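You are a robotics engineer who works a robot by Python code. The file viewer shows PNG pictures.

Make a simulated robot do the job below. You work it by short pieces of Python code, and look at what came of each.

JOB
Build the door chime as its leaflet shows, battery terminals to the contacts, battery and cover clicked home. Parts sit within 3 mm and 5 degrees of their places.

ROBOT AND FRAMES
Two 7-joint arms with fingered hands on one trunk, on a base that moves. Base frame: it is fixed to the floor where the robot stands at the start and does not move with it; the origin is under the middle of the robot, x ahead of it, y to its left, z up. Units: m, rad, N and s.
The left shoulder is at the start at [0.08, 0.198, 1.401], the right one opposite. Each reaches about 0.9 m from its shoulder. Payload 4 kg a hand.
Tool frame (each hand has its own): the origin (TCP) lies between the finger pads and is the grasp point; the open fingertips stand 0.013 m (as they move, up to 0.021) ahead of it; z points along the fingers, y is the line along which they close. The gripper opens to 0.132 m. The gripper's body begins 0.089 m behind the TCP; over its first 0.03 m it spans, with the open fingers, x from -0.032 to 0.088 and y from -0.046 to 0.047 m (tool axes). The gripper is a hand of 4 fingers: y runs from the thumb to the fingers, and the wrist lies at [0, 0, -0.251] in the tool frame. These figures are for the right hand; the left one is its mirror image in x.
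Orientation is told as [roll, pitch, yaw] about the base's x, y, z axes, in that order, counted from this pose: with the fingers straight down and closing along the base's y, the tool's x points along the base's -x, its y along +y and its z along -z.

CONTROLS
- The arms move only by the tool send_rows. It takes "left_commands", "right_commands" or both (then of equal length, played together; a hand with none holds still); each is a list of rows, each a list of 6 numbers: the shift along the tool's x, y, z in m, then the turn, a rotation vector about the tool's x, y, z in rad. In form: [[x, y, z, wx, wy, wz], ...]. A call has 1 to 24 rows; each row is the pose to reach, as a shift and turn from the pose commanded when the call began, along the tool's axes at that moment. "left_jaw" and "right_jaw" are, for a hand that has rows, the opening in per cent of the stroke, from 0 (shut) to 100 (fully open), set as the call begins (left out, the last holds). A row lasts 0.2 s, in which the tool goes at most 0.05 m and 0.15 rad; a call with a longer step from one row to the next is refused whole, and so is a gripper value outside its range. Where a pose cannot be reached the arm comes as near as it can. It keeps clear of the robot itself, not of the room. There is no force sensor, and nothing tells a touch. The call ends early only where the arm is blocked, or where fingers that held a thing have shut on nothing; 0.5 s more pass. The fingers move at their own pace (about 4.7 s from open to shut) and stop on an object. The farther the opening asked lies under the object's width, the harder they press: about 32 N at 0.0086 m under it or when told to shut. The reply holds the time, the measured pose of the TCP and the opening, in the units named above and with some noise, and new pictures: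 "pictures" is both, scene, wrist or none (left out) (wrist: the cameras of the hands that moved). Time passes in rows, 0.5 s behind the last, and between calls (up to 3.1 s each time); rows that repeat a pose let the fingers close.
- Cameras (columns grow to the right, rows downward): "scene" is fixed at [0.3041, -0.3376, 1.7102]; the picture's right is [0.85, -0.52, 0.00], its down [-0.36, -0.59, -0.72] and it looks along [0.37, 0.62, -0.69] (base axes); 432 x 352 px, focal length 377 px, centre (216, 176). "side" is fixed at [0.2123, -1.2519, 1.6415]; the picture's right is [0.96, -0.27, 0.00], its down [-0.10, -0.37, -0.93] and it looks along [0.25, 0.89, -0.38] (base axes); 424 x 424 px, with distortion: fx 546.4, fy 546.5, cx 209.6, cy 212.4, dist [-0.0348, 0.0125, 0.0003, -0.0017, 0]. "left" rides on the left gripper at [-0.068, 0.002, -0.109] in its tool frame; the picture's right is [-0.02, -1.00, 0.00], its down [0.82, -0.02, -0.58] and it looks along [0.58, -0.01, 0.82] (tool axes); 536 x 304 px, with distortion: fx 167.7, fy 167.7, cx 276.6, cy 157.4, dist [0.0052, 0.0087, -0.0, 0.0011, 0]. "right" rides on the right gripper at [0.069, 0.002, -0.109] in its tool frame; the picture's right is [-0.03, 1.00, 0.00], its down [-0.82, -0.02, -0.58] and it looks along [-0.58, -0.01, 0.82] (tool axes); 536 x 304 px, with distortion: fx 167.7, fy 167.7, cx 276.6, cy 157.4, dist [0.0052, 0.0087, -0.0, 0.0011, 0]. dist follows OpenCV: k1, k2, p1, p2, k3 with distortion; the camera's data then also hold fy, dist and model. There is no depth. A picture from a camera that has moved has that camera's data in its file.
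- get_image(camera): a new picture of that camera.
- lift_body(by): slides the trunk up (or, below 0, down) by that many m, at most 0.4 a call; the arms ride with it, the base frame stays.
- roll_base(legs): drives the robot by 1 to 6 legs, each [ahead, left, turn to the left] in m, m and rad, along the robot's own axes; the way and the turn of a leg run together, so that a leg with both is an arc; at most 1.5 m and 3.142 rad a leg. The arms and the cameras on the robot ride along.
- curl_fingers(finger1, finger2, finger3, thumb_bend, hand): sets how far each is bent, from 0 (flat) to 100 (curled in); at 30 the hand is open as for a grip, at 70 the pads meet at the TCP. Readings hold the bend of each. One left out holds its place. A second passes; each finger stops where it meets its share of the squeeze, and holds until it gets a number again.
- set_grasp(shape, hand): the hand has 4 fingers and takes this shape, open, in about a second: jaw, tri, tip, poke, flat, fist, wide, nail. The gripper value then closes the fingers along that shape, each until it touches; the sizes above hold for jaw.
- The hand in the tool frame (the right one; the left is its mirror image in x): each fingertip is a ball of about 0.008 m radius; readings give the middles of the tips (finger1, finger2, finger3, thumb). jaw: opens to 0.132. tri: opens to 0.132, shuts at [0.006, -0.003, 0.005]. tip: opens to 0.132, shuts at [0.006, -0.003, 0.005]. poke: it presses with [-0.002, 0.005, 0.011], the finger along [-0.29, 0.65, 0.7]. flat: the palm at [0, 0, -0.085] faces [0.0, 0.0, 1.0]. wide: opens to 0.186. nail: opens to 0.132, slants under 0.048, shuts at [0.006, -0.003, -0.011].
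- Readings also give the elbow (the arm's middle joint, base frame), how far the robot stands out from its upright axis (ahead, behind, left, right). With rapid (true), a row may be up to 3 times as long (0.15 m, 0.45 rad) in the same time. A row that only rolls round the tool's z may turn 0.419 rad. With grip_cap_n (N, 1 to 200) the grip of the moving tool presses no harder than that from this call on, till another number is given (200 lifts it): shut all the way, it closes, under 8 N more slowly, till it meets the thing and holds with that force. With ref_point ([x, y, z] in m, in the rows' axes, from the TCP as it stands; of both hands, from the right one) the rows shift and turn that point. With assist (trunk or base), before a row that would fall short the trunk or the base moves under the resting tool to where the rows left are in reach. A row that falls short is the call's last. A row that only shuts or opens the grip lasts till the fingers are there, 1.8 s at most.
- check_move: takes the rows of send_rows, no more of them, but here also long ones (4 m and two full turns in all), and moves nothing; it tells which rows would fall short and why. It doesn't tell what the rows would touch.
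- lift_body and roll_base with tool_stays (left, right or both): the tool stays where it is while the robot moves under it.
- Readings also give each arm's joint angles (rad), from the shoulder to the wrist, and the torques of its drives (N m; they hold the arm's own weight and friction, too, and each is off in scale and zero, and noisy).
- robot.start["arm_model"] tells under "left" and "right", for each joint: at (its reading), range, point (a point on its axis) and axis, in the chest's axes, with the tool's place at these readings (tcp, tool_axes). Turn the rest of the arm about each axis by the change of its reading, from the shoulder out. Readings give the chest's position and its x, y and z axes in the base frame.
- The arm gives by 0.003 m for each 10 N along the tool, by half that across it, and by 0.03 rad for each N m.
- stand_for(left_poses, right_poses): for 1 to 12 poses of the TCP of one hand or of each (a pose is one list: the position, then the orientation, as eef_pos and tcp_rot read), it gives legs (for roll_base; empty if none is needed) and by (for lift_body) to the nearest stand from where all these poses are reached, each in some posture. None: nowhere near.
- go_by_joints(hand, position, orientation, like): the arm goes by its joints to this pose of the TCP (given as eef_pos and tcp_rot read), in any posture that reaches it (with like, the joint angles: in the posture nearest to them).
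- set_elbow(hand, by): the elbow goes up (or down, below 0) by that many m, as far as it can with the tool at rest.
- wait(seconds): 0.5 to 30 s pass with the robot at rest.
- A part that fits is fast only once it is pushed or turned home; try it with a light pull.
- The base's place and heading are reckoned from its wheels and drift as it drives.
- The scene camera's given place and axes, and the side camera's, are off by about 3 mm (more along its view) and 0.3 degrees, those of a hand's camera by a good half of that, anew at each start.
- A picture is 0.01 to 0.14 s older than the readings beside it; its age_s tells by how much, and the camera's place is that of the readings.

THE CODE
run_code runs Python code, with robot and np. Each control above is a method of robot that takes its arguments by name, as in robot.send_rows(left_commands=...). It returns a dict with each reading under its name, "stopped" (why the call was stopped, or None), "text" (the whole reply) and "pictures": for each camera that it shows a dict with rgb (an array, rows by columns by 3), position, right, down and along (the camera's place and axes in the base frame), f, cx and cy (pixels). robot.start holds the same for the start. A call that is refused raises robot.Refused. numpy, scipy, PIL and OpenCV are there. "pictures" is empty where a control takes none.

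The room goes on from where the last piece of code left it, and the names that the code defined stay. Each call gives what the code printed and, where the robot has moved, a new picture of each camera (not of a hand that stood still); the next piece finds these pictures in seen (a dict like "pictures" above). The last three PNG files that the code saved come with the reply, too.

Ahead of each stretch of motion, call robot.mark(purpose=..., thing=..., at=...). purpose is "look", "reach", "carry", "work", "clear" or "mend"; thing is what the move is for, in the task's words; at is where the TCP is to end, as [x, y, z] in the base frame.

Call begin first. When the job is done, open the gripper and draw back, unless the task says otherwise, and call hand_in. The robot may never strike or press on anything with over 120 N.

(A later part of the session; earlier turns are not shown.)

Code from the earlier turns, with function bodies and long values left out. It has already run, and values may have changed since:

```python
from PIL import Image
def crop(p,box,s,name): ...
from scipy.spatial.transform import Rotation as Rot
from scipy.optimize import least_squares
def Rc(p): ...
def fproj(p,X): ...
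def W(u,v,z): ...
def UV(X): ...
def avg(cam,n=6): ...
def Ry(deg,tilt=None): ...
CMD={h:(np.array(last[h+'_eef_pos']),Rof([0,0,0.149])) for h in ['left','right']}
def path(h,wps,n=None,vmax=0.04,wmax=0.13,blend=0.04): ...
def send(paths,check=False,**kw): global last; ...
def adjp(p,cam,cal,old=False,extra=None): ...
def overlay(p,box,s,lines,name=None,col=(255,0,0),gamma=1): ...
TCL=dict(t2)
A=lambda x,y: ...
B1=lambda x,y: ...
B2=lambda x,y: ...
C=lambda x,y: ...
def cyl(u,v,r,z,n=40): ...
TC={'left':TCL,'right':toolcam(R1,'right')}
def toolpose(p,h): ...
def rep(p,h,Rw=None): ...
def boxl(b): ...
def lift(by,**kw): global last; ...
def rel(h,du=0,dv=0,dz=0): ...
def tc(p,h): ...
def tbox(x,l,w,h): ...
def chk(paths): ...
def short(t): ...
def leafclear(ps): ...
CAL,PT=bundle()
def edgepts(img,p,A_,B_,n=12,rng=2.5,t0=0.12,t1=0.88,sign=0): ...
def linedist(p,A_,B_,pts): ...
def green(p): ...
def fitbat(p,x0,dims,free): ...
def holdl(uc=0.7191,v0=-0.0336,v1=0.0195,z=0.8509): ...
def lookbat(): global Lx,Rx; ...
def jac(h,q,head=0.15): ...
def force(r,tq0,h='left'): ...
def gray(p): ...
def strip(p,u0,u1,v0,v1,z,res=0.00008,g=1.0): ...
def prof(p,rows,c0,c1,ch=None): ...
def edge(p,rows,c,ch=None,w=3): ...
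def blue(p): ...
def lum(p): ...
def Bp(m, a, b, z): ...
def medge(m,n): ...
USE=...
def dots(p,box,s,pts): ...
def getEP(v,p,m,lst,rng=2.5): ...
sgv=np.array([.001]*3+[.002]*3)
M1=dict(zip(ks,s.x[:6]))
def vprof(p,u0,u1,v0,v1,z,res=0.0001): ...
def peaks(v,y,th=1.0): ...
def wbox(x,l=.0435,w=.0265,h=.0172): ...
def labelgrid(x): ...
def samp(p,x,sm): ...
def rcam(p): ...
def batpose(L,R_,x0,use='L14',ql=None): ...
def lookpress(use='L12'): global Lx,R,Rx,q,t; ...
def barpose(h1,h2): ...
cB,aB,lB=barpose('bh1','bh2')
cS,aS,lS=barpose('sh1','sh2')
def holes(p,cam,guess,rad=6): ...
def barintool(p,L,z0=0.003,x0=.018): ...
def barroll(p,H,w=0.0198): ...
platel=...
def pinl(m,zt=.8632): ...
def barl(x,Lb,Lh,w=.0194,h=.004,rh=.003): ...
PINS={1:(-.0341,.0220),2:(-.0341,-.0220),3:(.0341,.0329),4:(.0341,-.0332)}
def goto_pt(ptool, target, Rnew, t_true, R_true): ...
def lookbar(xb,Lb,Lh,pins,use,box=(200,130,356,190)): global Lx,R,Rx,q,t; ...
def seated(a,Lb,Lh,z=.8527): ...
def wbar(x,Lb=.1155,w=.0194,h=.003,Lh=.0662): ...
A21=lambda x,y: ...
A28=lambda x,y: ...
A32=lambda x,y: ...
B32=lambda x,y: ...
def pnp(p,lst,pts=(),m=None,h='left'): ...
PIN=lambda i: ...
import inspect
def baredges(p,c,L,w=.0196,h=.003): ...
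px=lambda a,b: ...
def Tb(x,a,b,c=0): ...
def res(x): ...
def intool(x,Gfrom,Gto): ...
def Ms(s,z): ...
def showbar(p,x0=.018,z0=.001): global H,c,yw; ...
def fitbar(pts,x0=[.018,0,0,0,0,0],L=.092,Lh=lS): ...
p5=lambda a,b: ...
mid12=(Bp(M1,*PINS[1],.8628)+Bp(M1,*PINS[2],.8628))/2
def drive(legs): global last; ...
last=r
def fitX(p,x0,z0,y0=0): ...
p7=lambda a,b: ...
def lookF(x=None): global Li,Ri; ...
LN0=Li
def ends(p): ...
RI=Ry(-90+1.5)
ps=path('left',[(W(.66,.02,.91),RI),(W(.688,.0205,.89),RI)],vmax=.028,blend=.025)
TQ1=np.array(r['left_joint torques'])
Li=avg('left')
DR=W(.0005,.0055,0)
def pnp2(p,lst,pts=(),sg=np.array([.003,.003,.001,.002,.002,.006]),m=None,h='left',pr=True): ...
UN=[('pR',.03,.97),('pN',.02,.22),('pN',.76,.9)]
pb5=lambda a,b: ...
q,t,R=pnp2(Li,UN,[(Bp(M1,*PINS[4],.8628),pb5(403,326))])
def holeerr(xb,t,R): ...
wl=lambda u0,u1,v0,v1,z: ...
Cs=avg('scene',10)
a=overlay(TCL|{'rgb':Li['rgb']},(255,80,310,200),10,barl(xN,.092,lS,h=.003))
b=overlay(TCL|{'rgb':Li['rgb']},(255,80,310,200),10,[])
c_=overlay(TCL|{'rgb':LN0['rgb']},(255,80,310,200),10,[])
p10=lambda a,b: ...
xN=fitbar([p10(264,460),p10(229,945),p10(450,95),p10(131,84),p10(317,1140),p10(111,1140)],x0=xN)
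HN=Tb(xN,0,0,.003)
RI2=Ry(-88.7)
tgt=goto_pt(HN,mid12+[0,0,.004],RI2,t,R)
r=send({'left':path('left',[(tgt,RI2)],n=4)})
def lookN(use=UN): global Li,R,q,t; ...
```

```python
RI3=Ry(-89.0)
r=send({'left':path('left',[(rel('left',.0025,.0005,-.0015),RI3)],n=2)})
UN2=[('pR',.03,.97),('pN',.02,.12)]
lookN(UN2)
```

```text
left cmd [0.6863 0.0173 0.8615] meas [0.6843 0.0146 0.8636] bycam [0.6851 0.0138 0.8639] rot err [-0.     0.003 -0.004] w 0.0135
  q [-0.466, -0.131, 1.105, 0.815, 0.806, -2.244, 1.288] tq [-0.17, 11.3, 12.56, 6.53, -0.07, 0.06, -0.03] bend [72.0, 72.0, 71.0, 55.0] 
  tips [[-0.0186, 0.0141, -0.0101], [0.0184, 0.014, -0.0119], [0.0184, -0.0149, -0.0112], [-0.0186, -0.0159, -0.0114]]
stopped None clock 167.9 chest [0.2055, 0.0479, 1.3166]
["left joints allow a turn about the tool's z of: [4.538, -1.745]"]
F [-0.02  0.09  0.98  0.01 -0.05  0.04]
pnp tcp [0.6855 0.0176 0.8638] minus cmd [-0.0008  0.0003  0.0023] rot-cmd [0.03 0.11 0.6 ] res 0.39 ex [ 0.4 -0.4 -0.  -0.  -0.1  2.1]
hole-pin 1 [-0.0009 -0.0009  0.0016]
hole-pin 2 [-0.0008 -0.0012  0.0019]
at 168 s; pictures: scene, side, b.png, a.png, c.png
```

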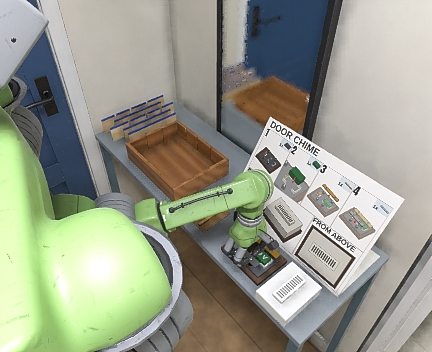

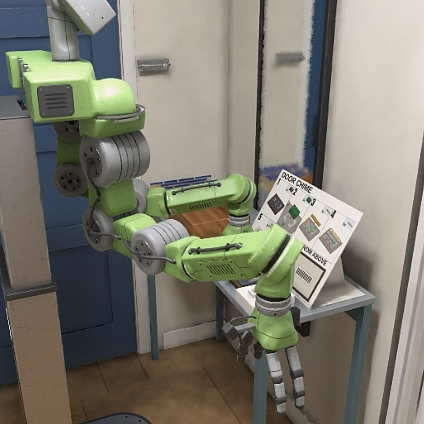

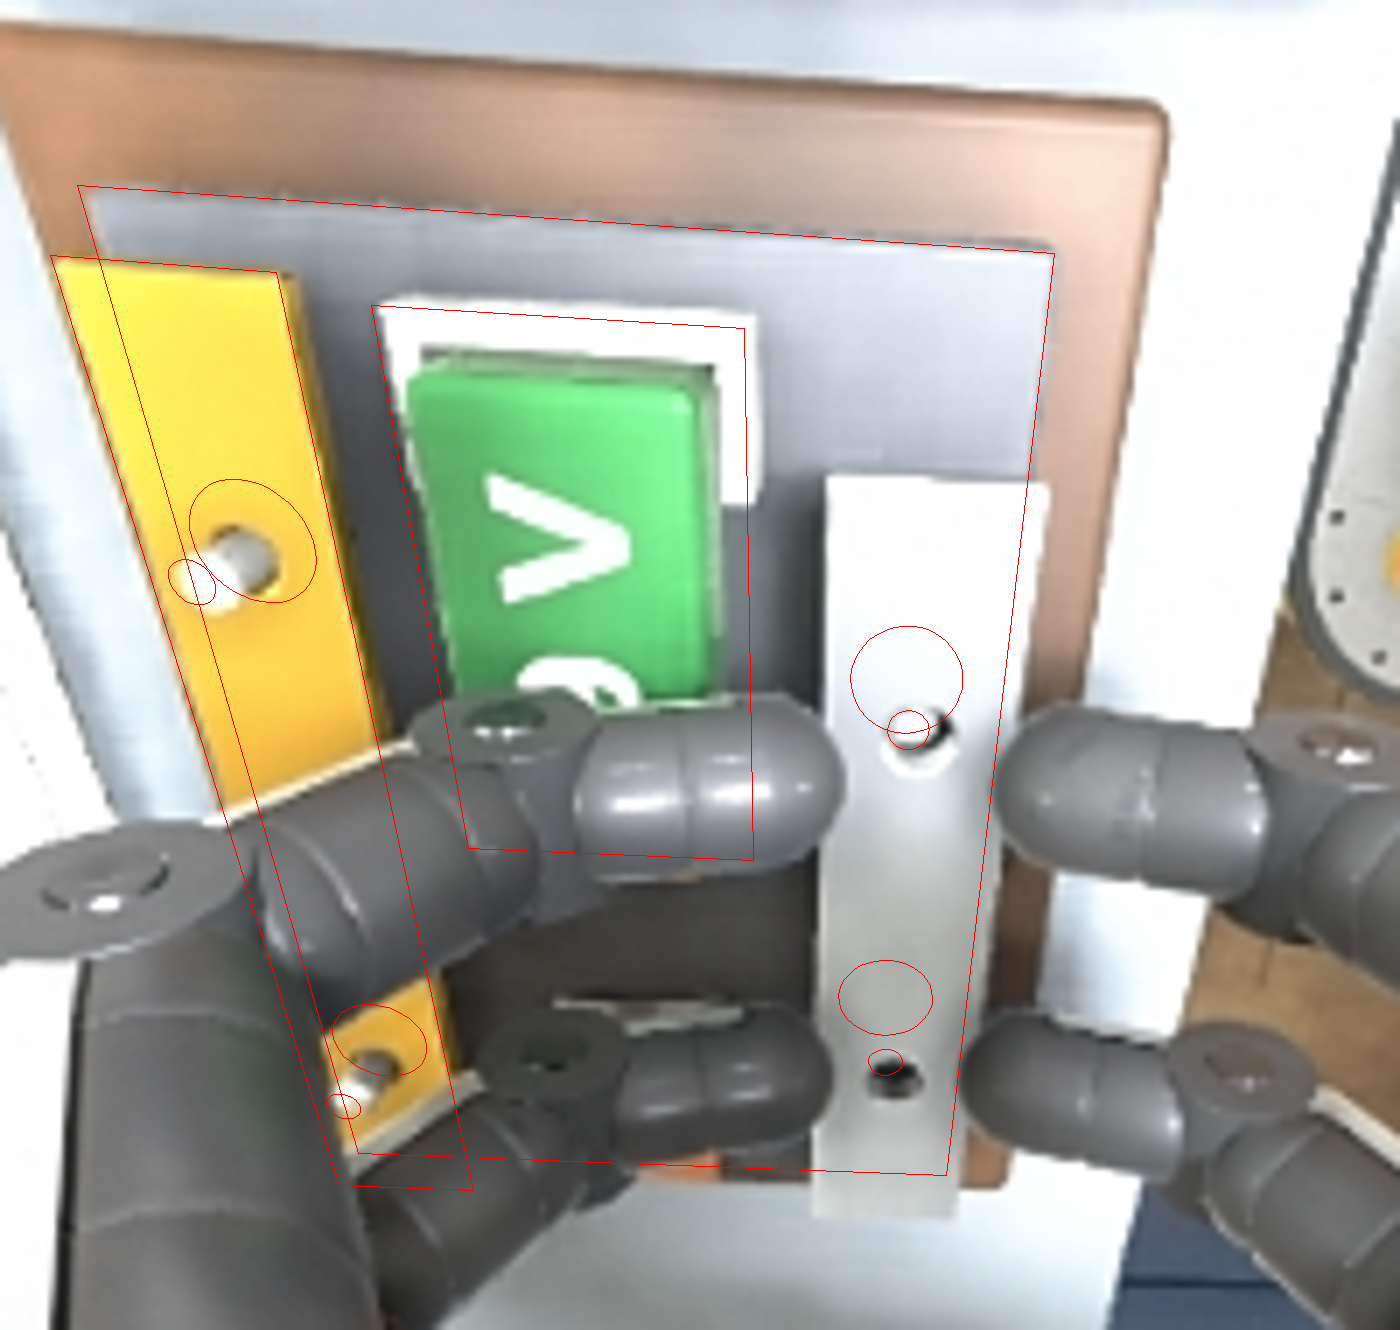

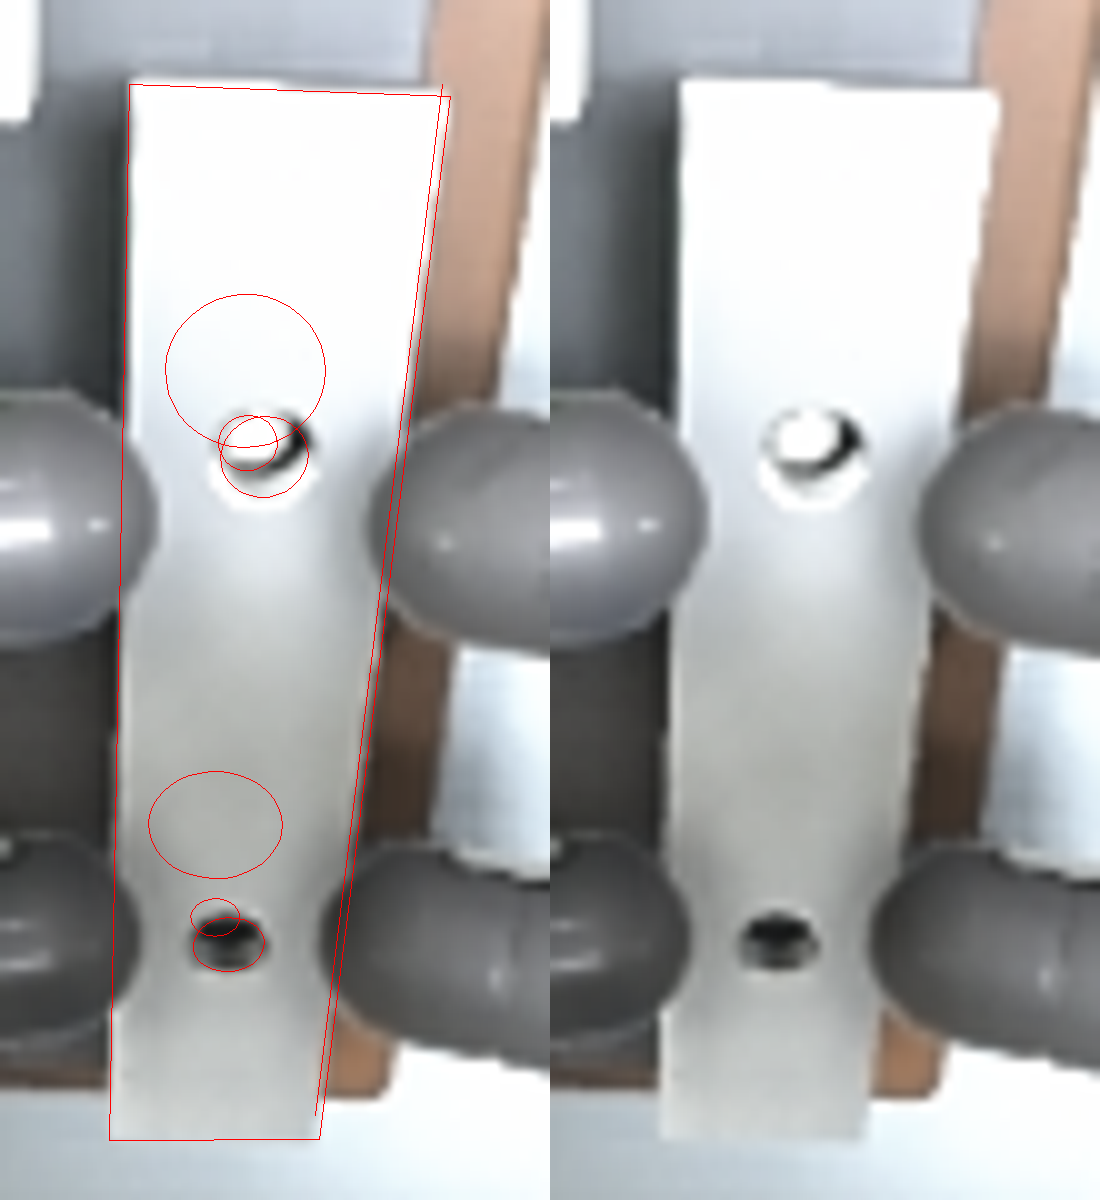

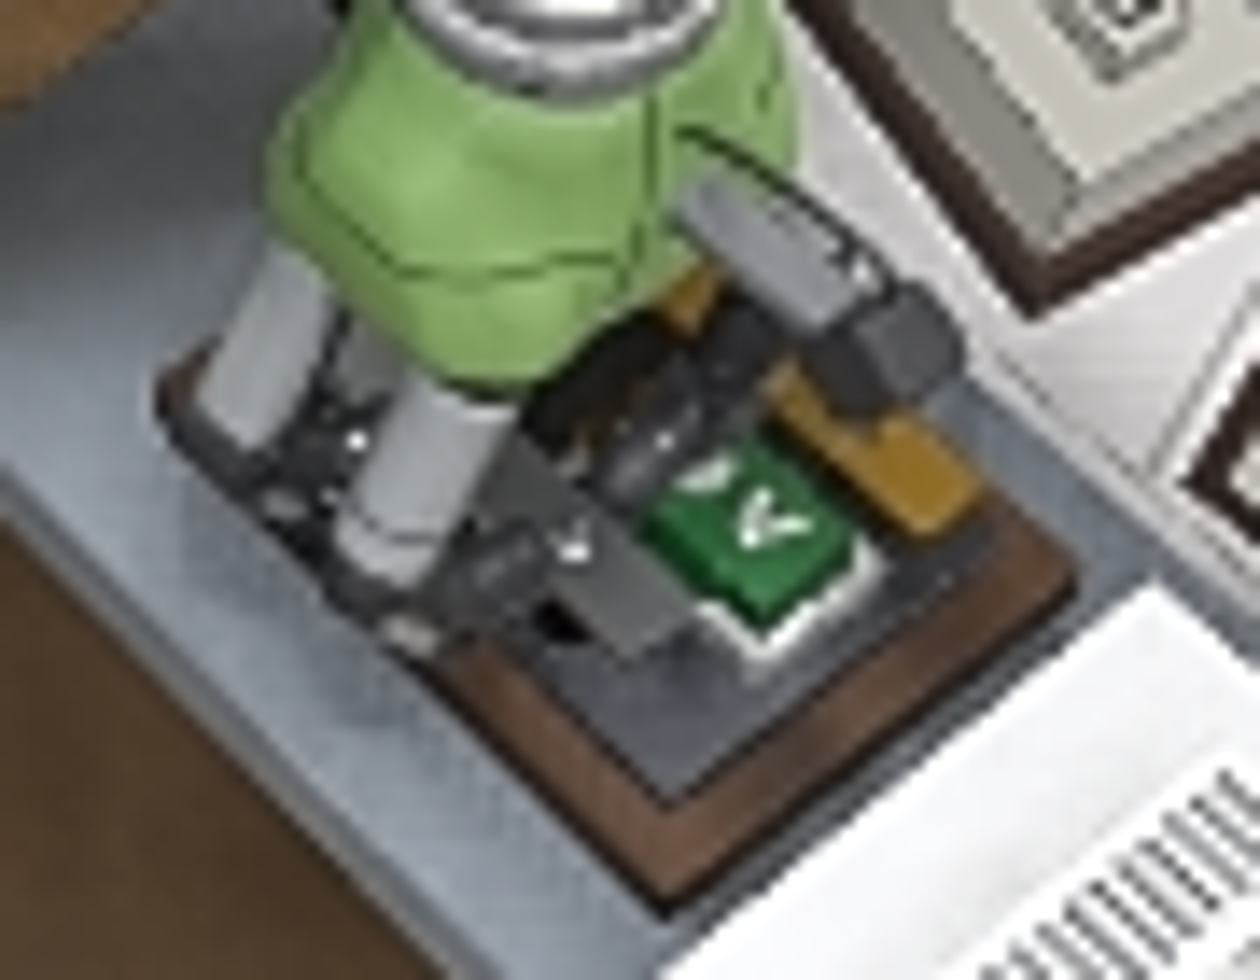

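```python
r=send({'left':[(rel('left',.0006,.0013,-.0005),RI3),(rel('left',.0006,.0013,-.002),RI3),(rel('left',.0006,.0013,-.004),RI3)]})
lookN(UN2)
```

```text
left cmd [0.6869 0.0186 0.8575] meas [0.6858 0.0163 0.8602] bycam [0.6855 0.0154 0.86  ] rot err [ 0.     0.003 -0.004] w 0.0136
  q [-0.461, -0.129, 1.094, 0.817, 0.799, -2.232, 1.276] tq [0.28, 10.88, 12.32, 6.39, -0.13, -0.33, 0.06] bend [72.0, 72.0, 71.0, 55.0] 
  tips [[-0.0186, 0.0141, -0.0101], [0.0184, 0.014, -0.0119], [0.0184, -0.0149, -0.0112], [-0.0186, -0.0159, -0.0114]]
stopped None clock 168.9 chest [0.2053, 0.0476, 1.3166]
["left joints allow a turn about the tool's z of: [4.538, -1.745]"]
F [ 2.09 -1.41 -0.38  0.05 -0.07 -0.04]
pnp tcp [0.6859 0.0195 0.8597] minus cmd [-0.001   0.001   0.0022] rot-cmd [-0.    0.05  0.76] res 0.51 ex [ 0.4 -0.2 -0.  -0.  -0.   2.5]
hole-pin 1 [-0.0006  0.001  -0.0025]
hole-pin 2 [-0.0004  0.0007 -0.0021]
at 169 s; pictures: scene, left, side, b.png, a.png, c.png
```

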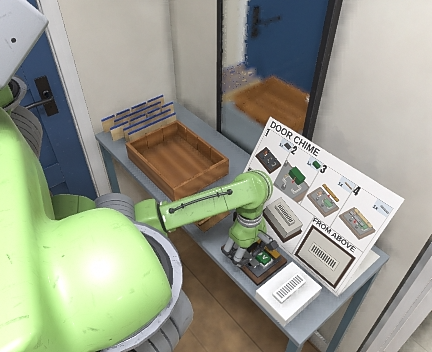

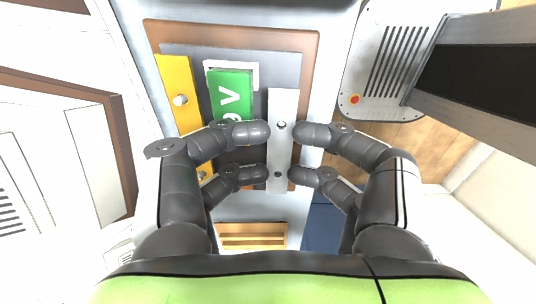

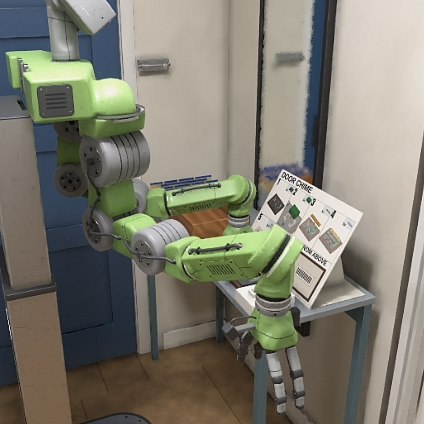

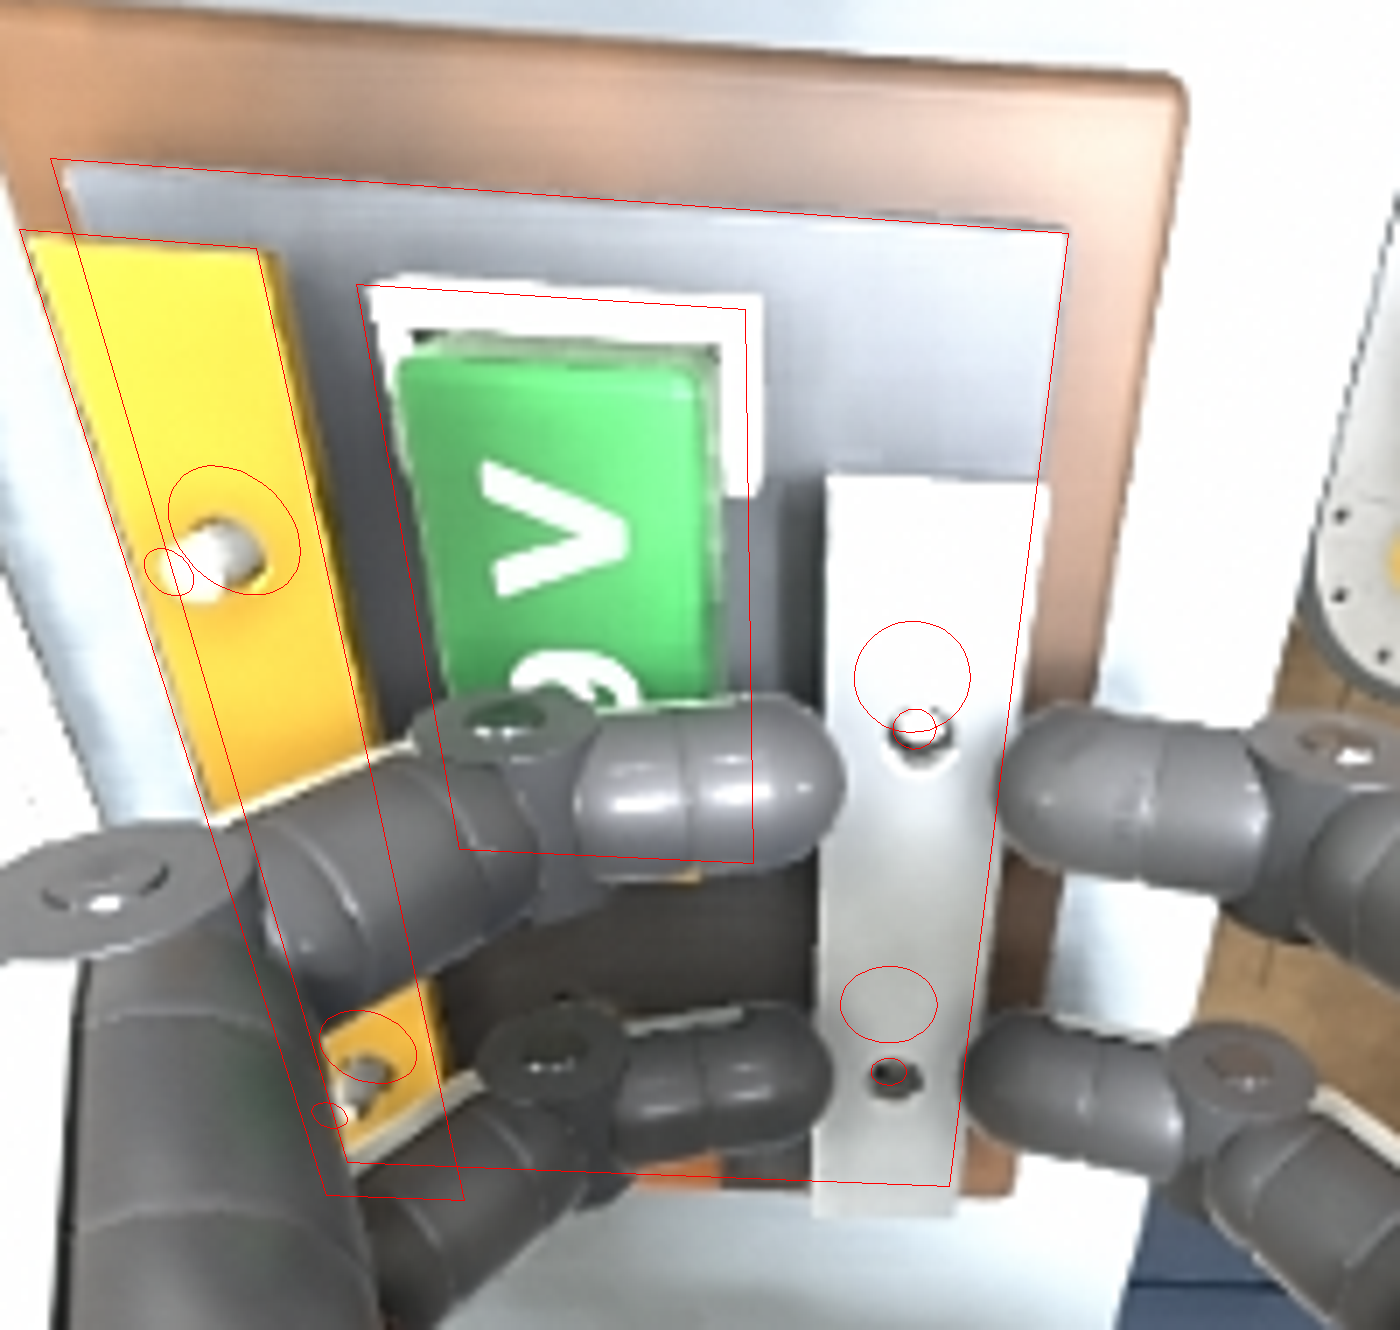

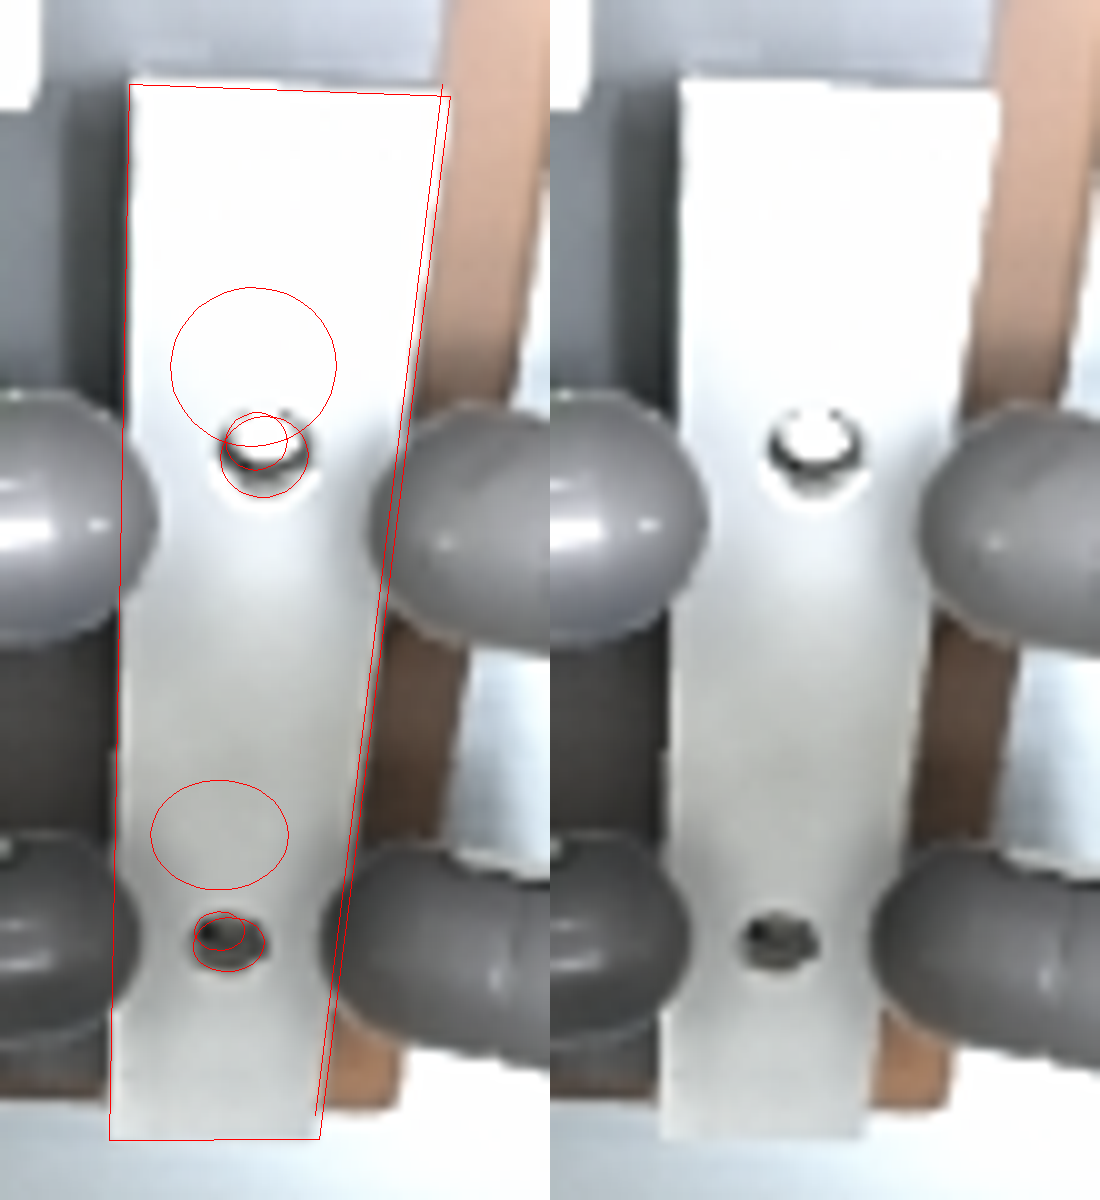

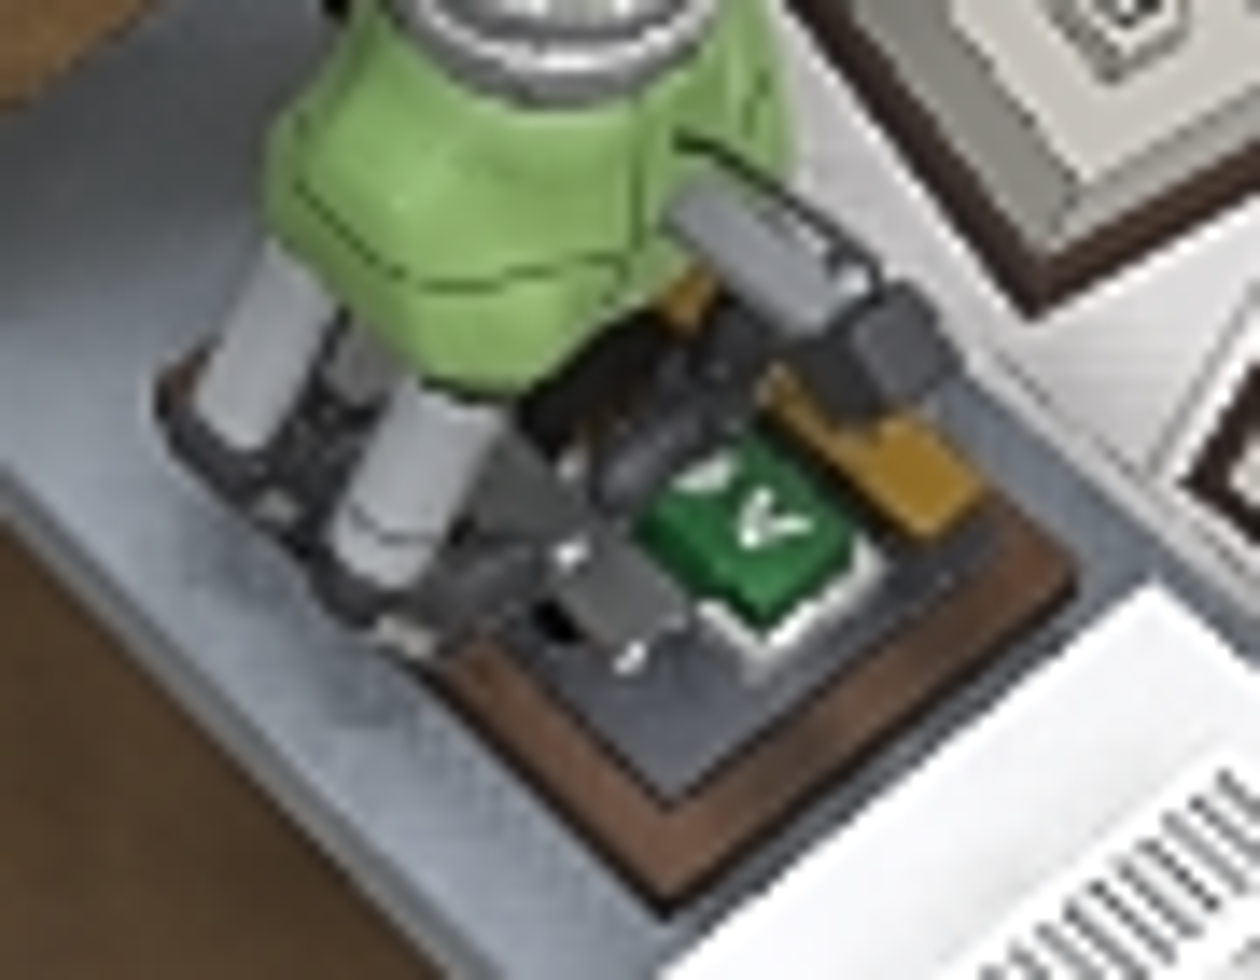

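```python
r=send({'left':[(rel('left',0,-.0003,-.0018),RI3),(rel('left',0,-.0003,-.0035),RI3)]})
lookN(UN2+[('pF',.005,.04)])
```

```text
left cmd [0.6869 0.0183 0.854 ] meas [0.6854 0.0152 0.8566] bycam [0.6852 0.0142 0.8561] rot err [-0.001  0.003 -0.002] w 0.0136
  q [-0.461, -0.131, 1.087, 0.82, 0.792, -2.222, 1.269] tq [0.39, 10.68, 12.15, 6.31, -0.26, -0.23, 0.02] bend [72.0, 72.0, 71.0, 55.0] 
  tips [[-0.0186, 0.0141, -0.0101], [0.0184, 0.014, -0.0119], [0.0184, -0.0149, -0.0112], [-0.0186, -0.0159, -0.0114]]
stopped None clock 169.6 chest [0.2055, 0.0478, 1.3166]
["left joints allow a turn about the tool's z of: [4.538, -1.745]"]
F [ 0.76 -1.28  0.93  0.04 -0.05 -0.01]
pnp tcp [0.6855 0.0194 0.8572] minus cmd [-0.0013  0.0012  0.0032] rot-cmd [ 0.04 -0.    0.74] res 0.48 ex [ 0.3  0.   1.1  0.  -0.1  2.1]
hole-pin 1 [-0.001   0.0009 -0.005 ]
hole-pin 2 [-0.0007  0.0006 -0.0047]
at 170 s; pictures: scene, left, side, b.png, a.png, c.png
```

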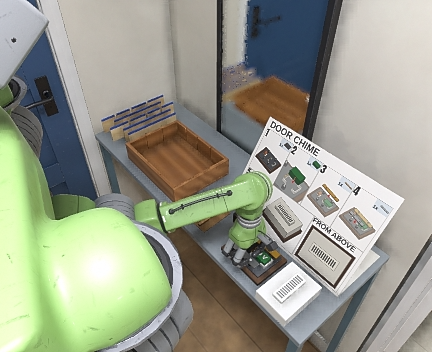

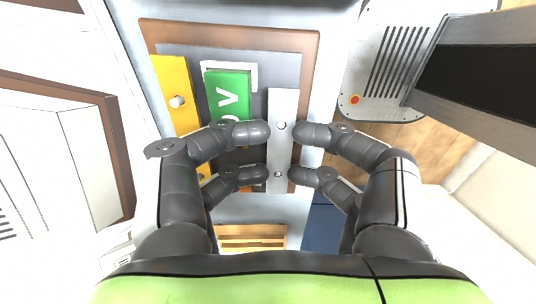

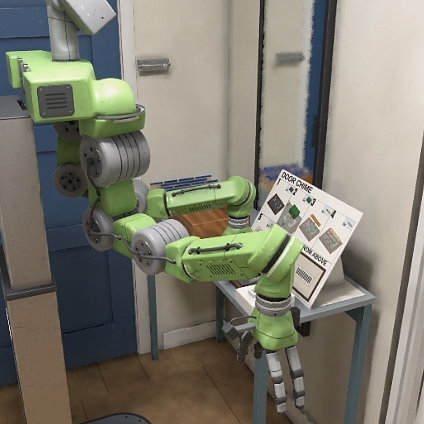

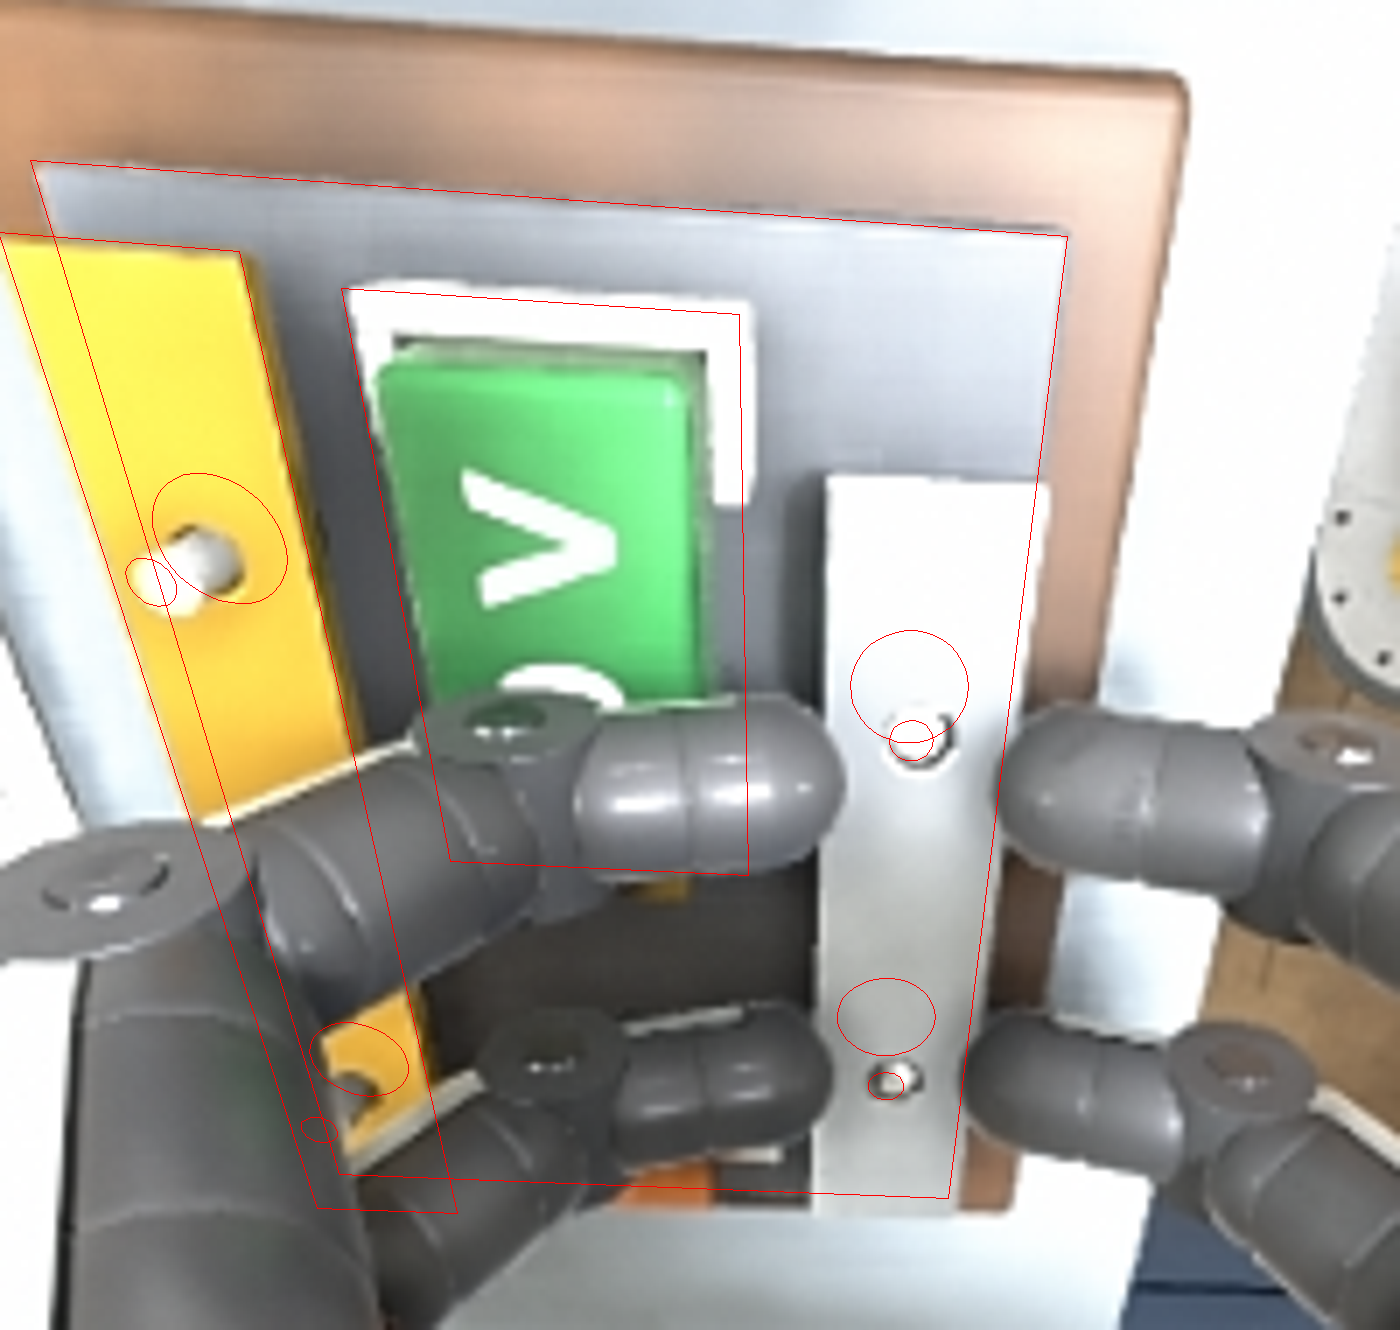

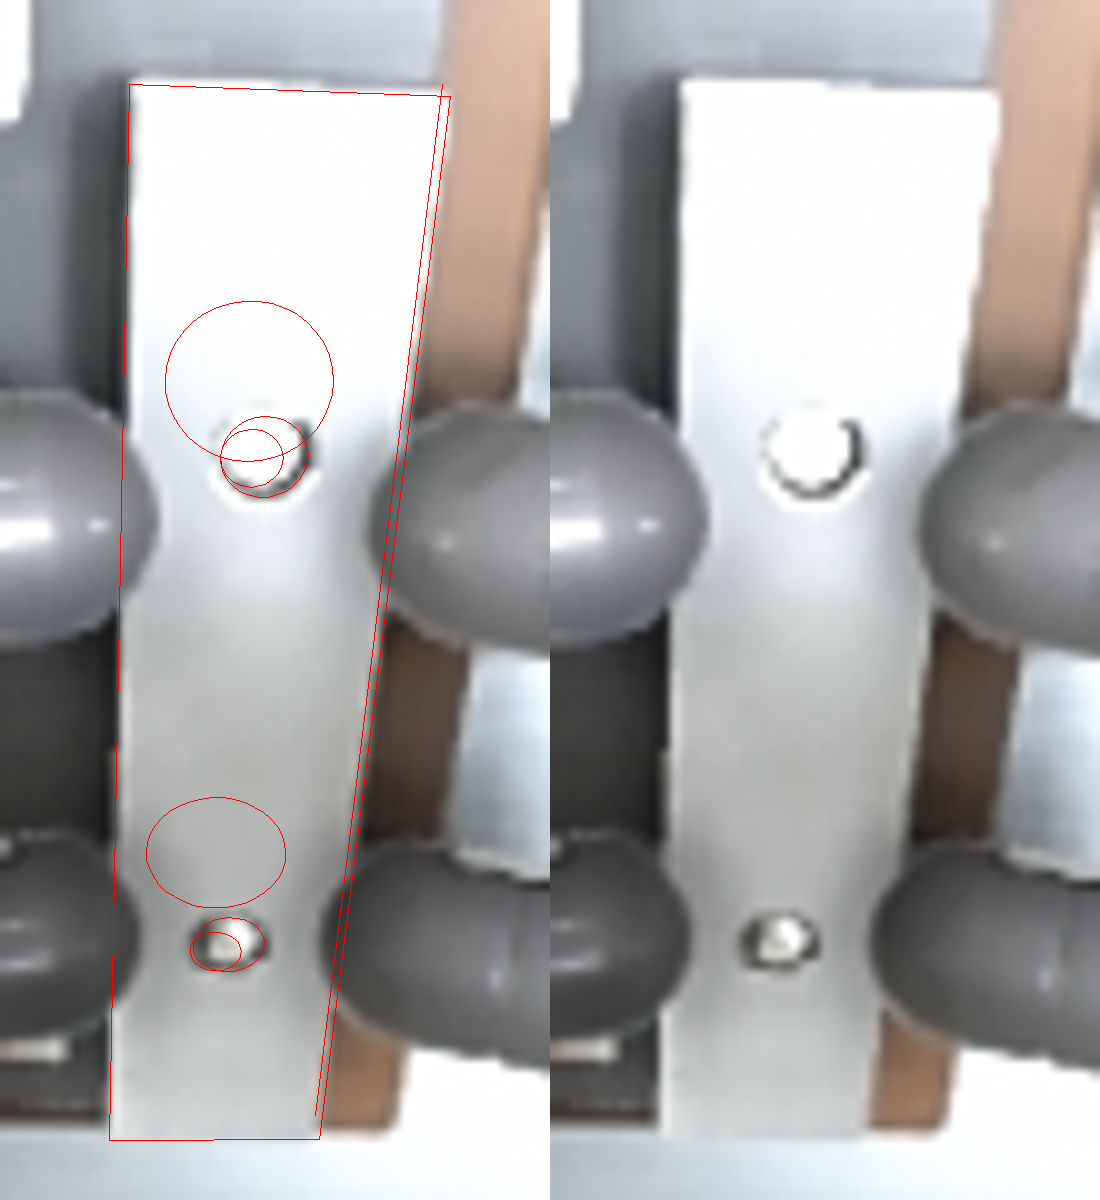

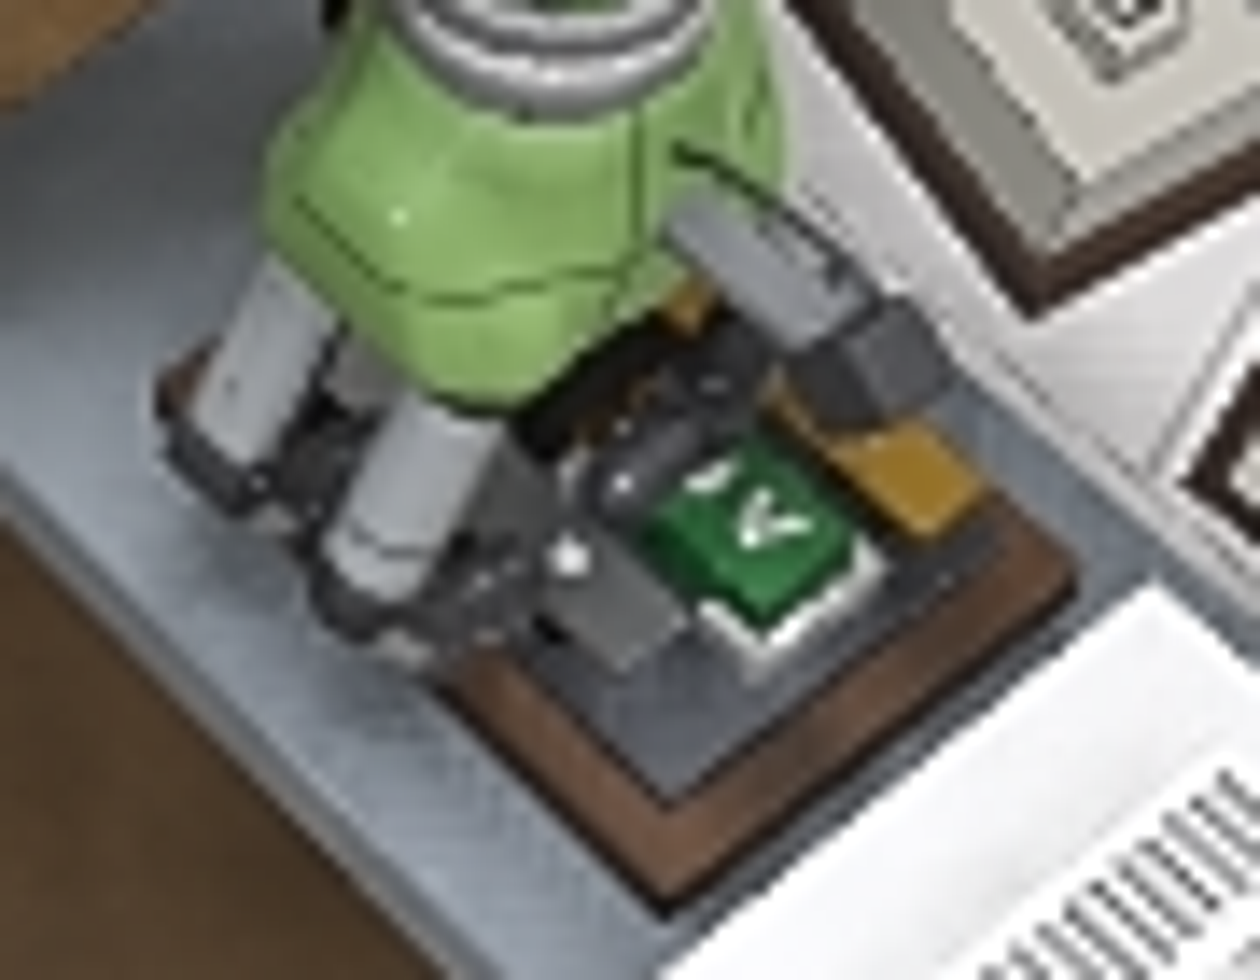

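```python
r=send({'left':[(rel('left',0,0,-.0015),RI3)]});print(force(r,TQ1))
robot.mark(purpose='clear',thing='steel bar',at=CMD['left'][0].tolist())
r=send({'left':[CMD['left']]},left_jaw=17)
lookN(UN2+[('pF',.005,.04)])
overlay(q,(150,20,350,210),7,pinl(M1,.8628)+platel(M1)+seated(.0341,.116,lB)+seated(-.0341,.092,lS),'b.png');
```

```text
left cmd [0.6869 0.0183 0.8525] meas [0.6856 0.0164 0.856 ] bycam [0.6855 0.0152 0.8561] rot err [-0.     0.001 -0.002] w 0.0139
  q [-0.461, -0.127, 1.082, 0.819, 0.789, -2.218, 1.265] tq [1.39, 10.65, 11.6, 6.17, -0.51, -0.13, 0.06] bend [72.0, 72.0, 71.0, 55.0] 
  tips [[-0.0179, 0.0128, -0.0106], [0.0184, 0.014, -0.0119], [0.0184, -0.0149, -0.0112], [-0.0186, -0.0159, -0.0114]]
stopped None clock 170.0 chest [0.2051, 0.0477, 1.3167]
["left joints allow a turn about the tool's z of: [4.538, -1.745]"]
[-1.28 -1.81  2.78  0.12 -0.09 -0.05]
left cmd [0.6869 0.0183 0.8525] meas [0.6851 0.0168 0.8561] bycam [0.6852 0.0157 0.8558] rot err [-0.     0.001 -0.002] w 0.0218
  q [-0.459, -0.129, 1.082, 0.82, 0.789, -2.217, 1.262] tq [0.48, 10.47, 11.96, 6.04, -0.16, 0.15, 0.03] bend [71.0, 69.0, 69.0, 52.0] 
  tips [[-0.018, 0.0171, -0.0123], [0.0182, 0.0197, -0.0109], [0.0184, -0.0181, -0.0102], [-0.0177, -0.0197, -0.0108]]
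stopped None clock 171.4 chest [0.2056, 0.0474, 1.3165]
["left joints allow a turn about the tool's z of: [4.538, -1.745]"]
F [-0.92 -0.19  3.08  0.08 -0.07 -0.02]
pnp tcp [0.6858 0.0201 0.8564] minus cmd [-0.0011  0.0018  0.0039] rot-cmd [ 0.03 -0.07  0.77] res 0.56 ex [ 0.4 -0.2  0.7  0.  -0.1  2.7]
hole-pin 1 [-0.0007  0.0015 -0.0058]
hole-pin 2 [-0.0005  0.0012 -0.0055]
at 171 s; pictures: scene, left, side, a.png, c.png, b.png
```

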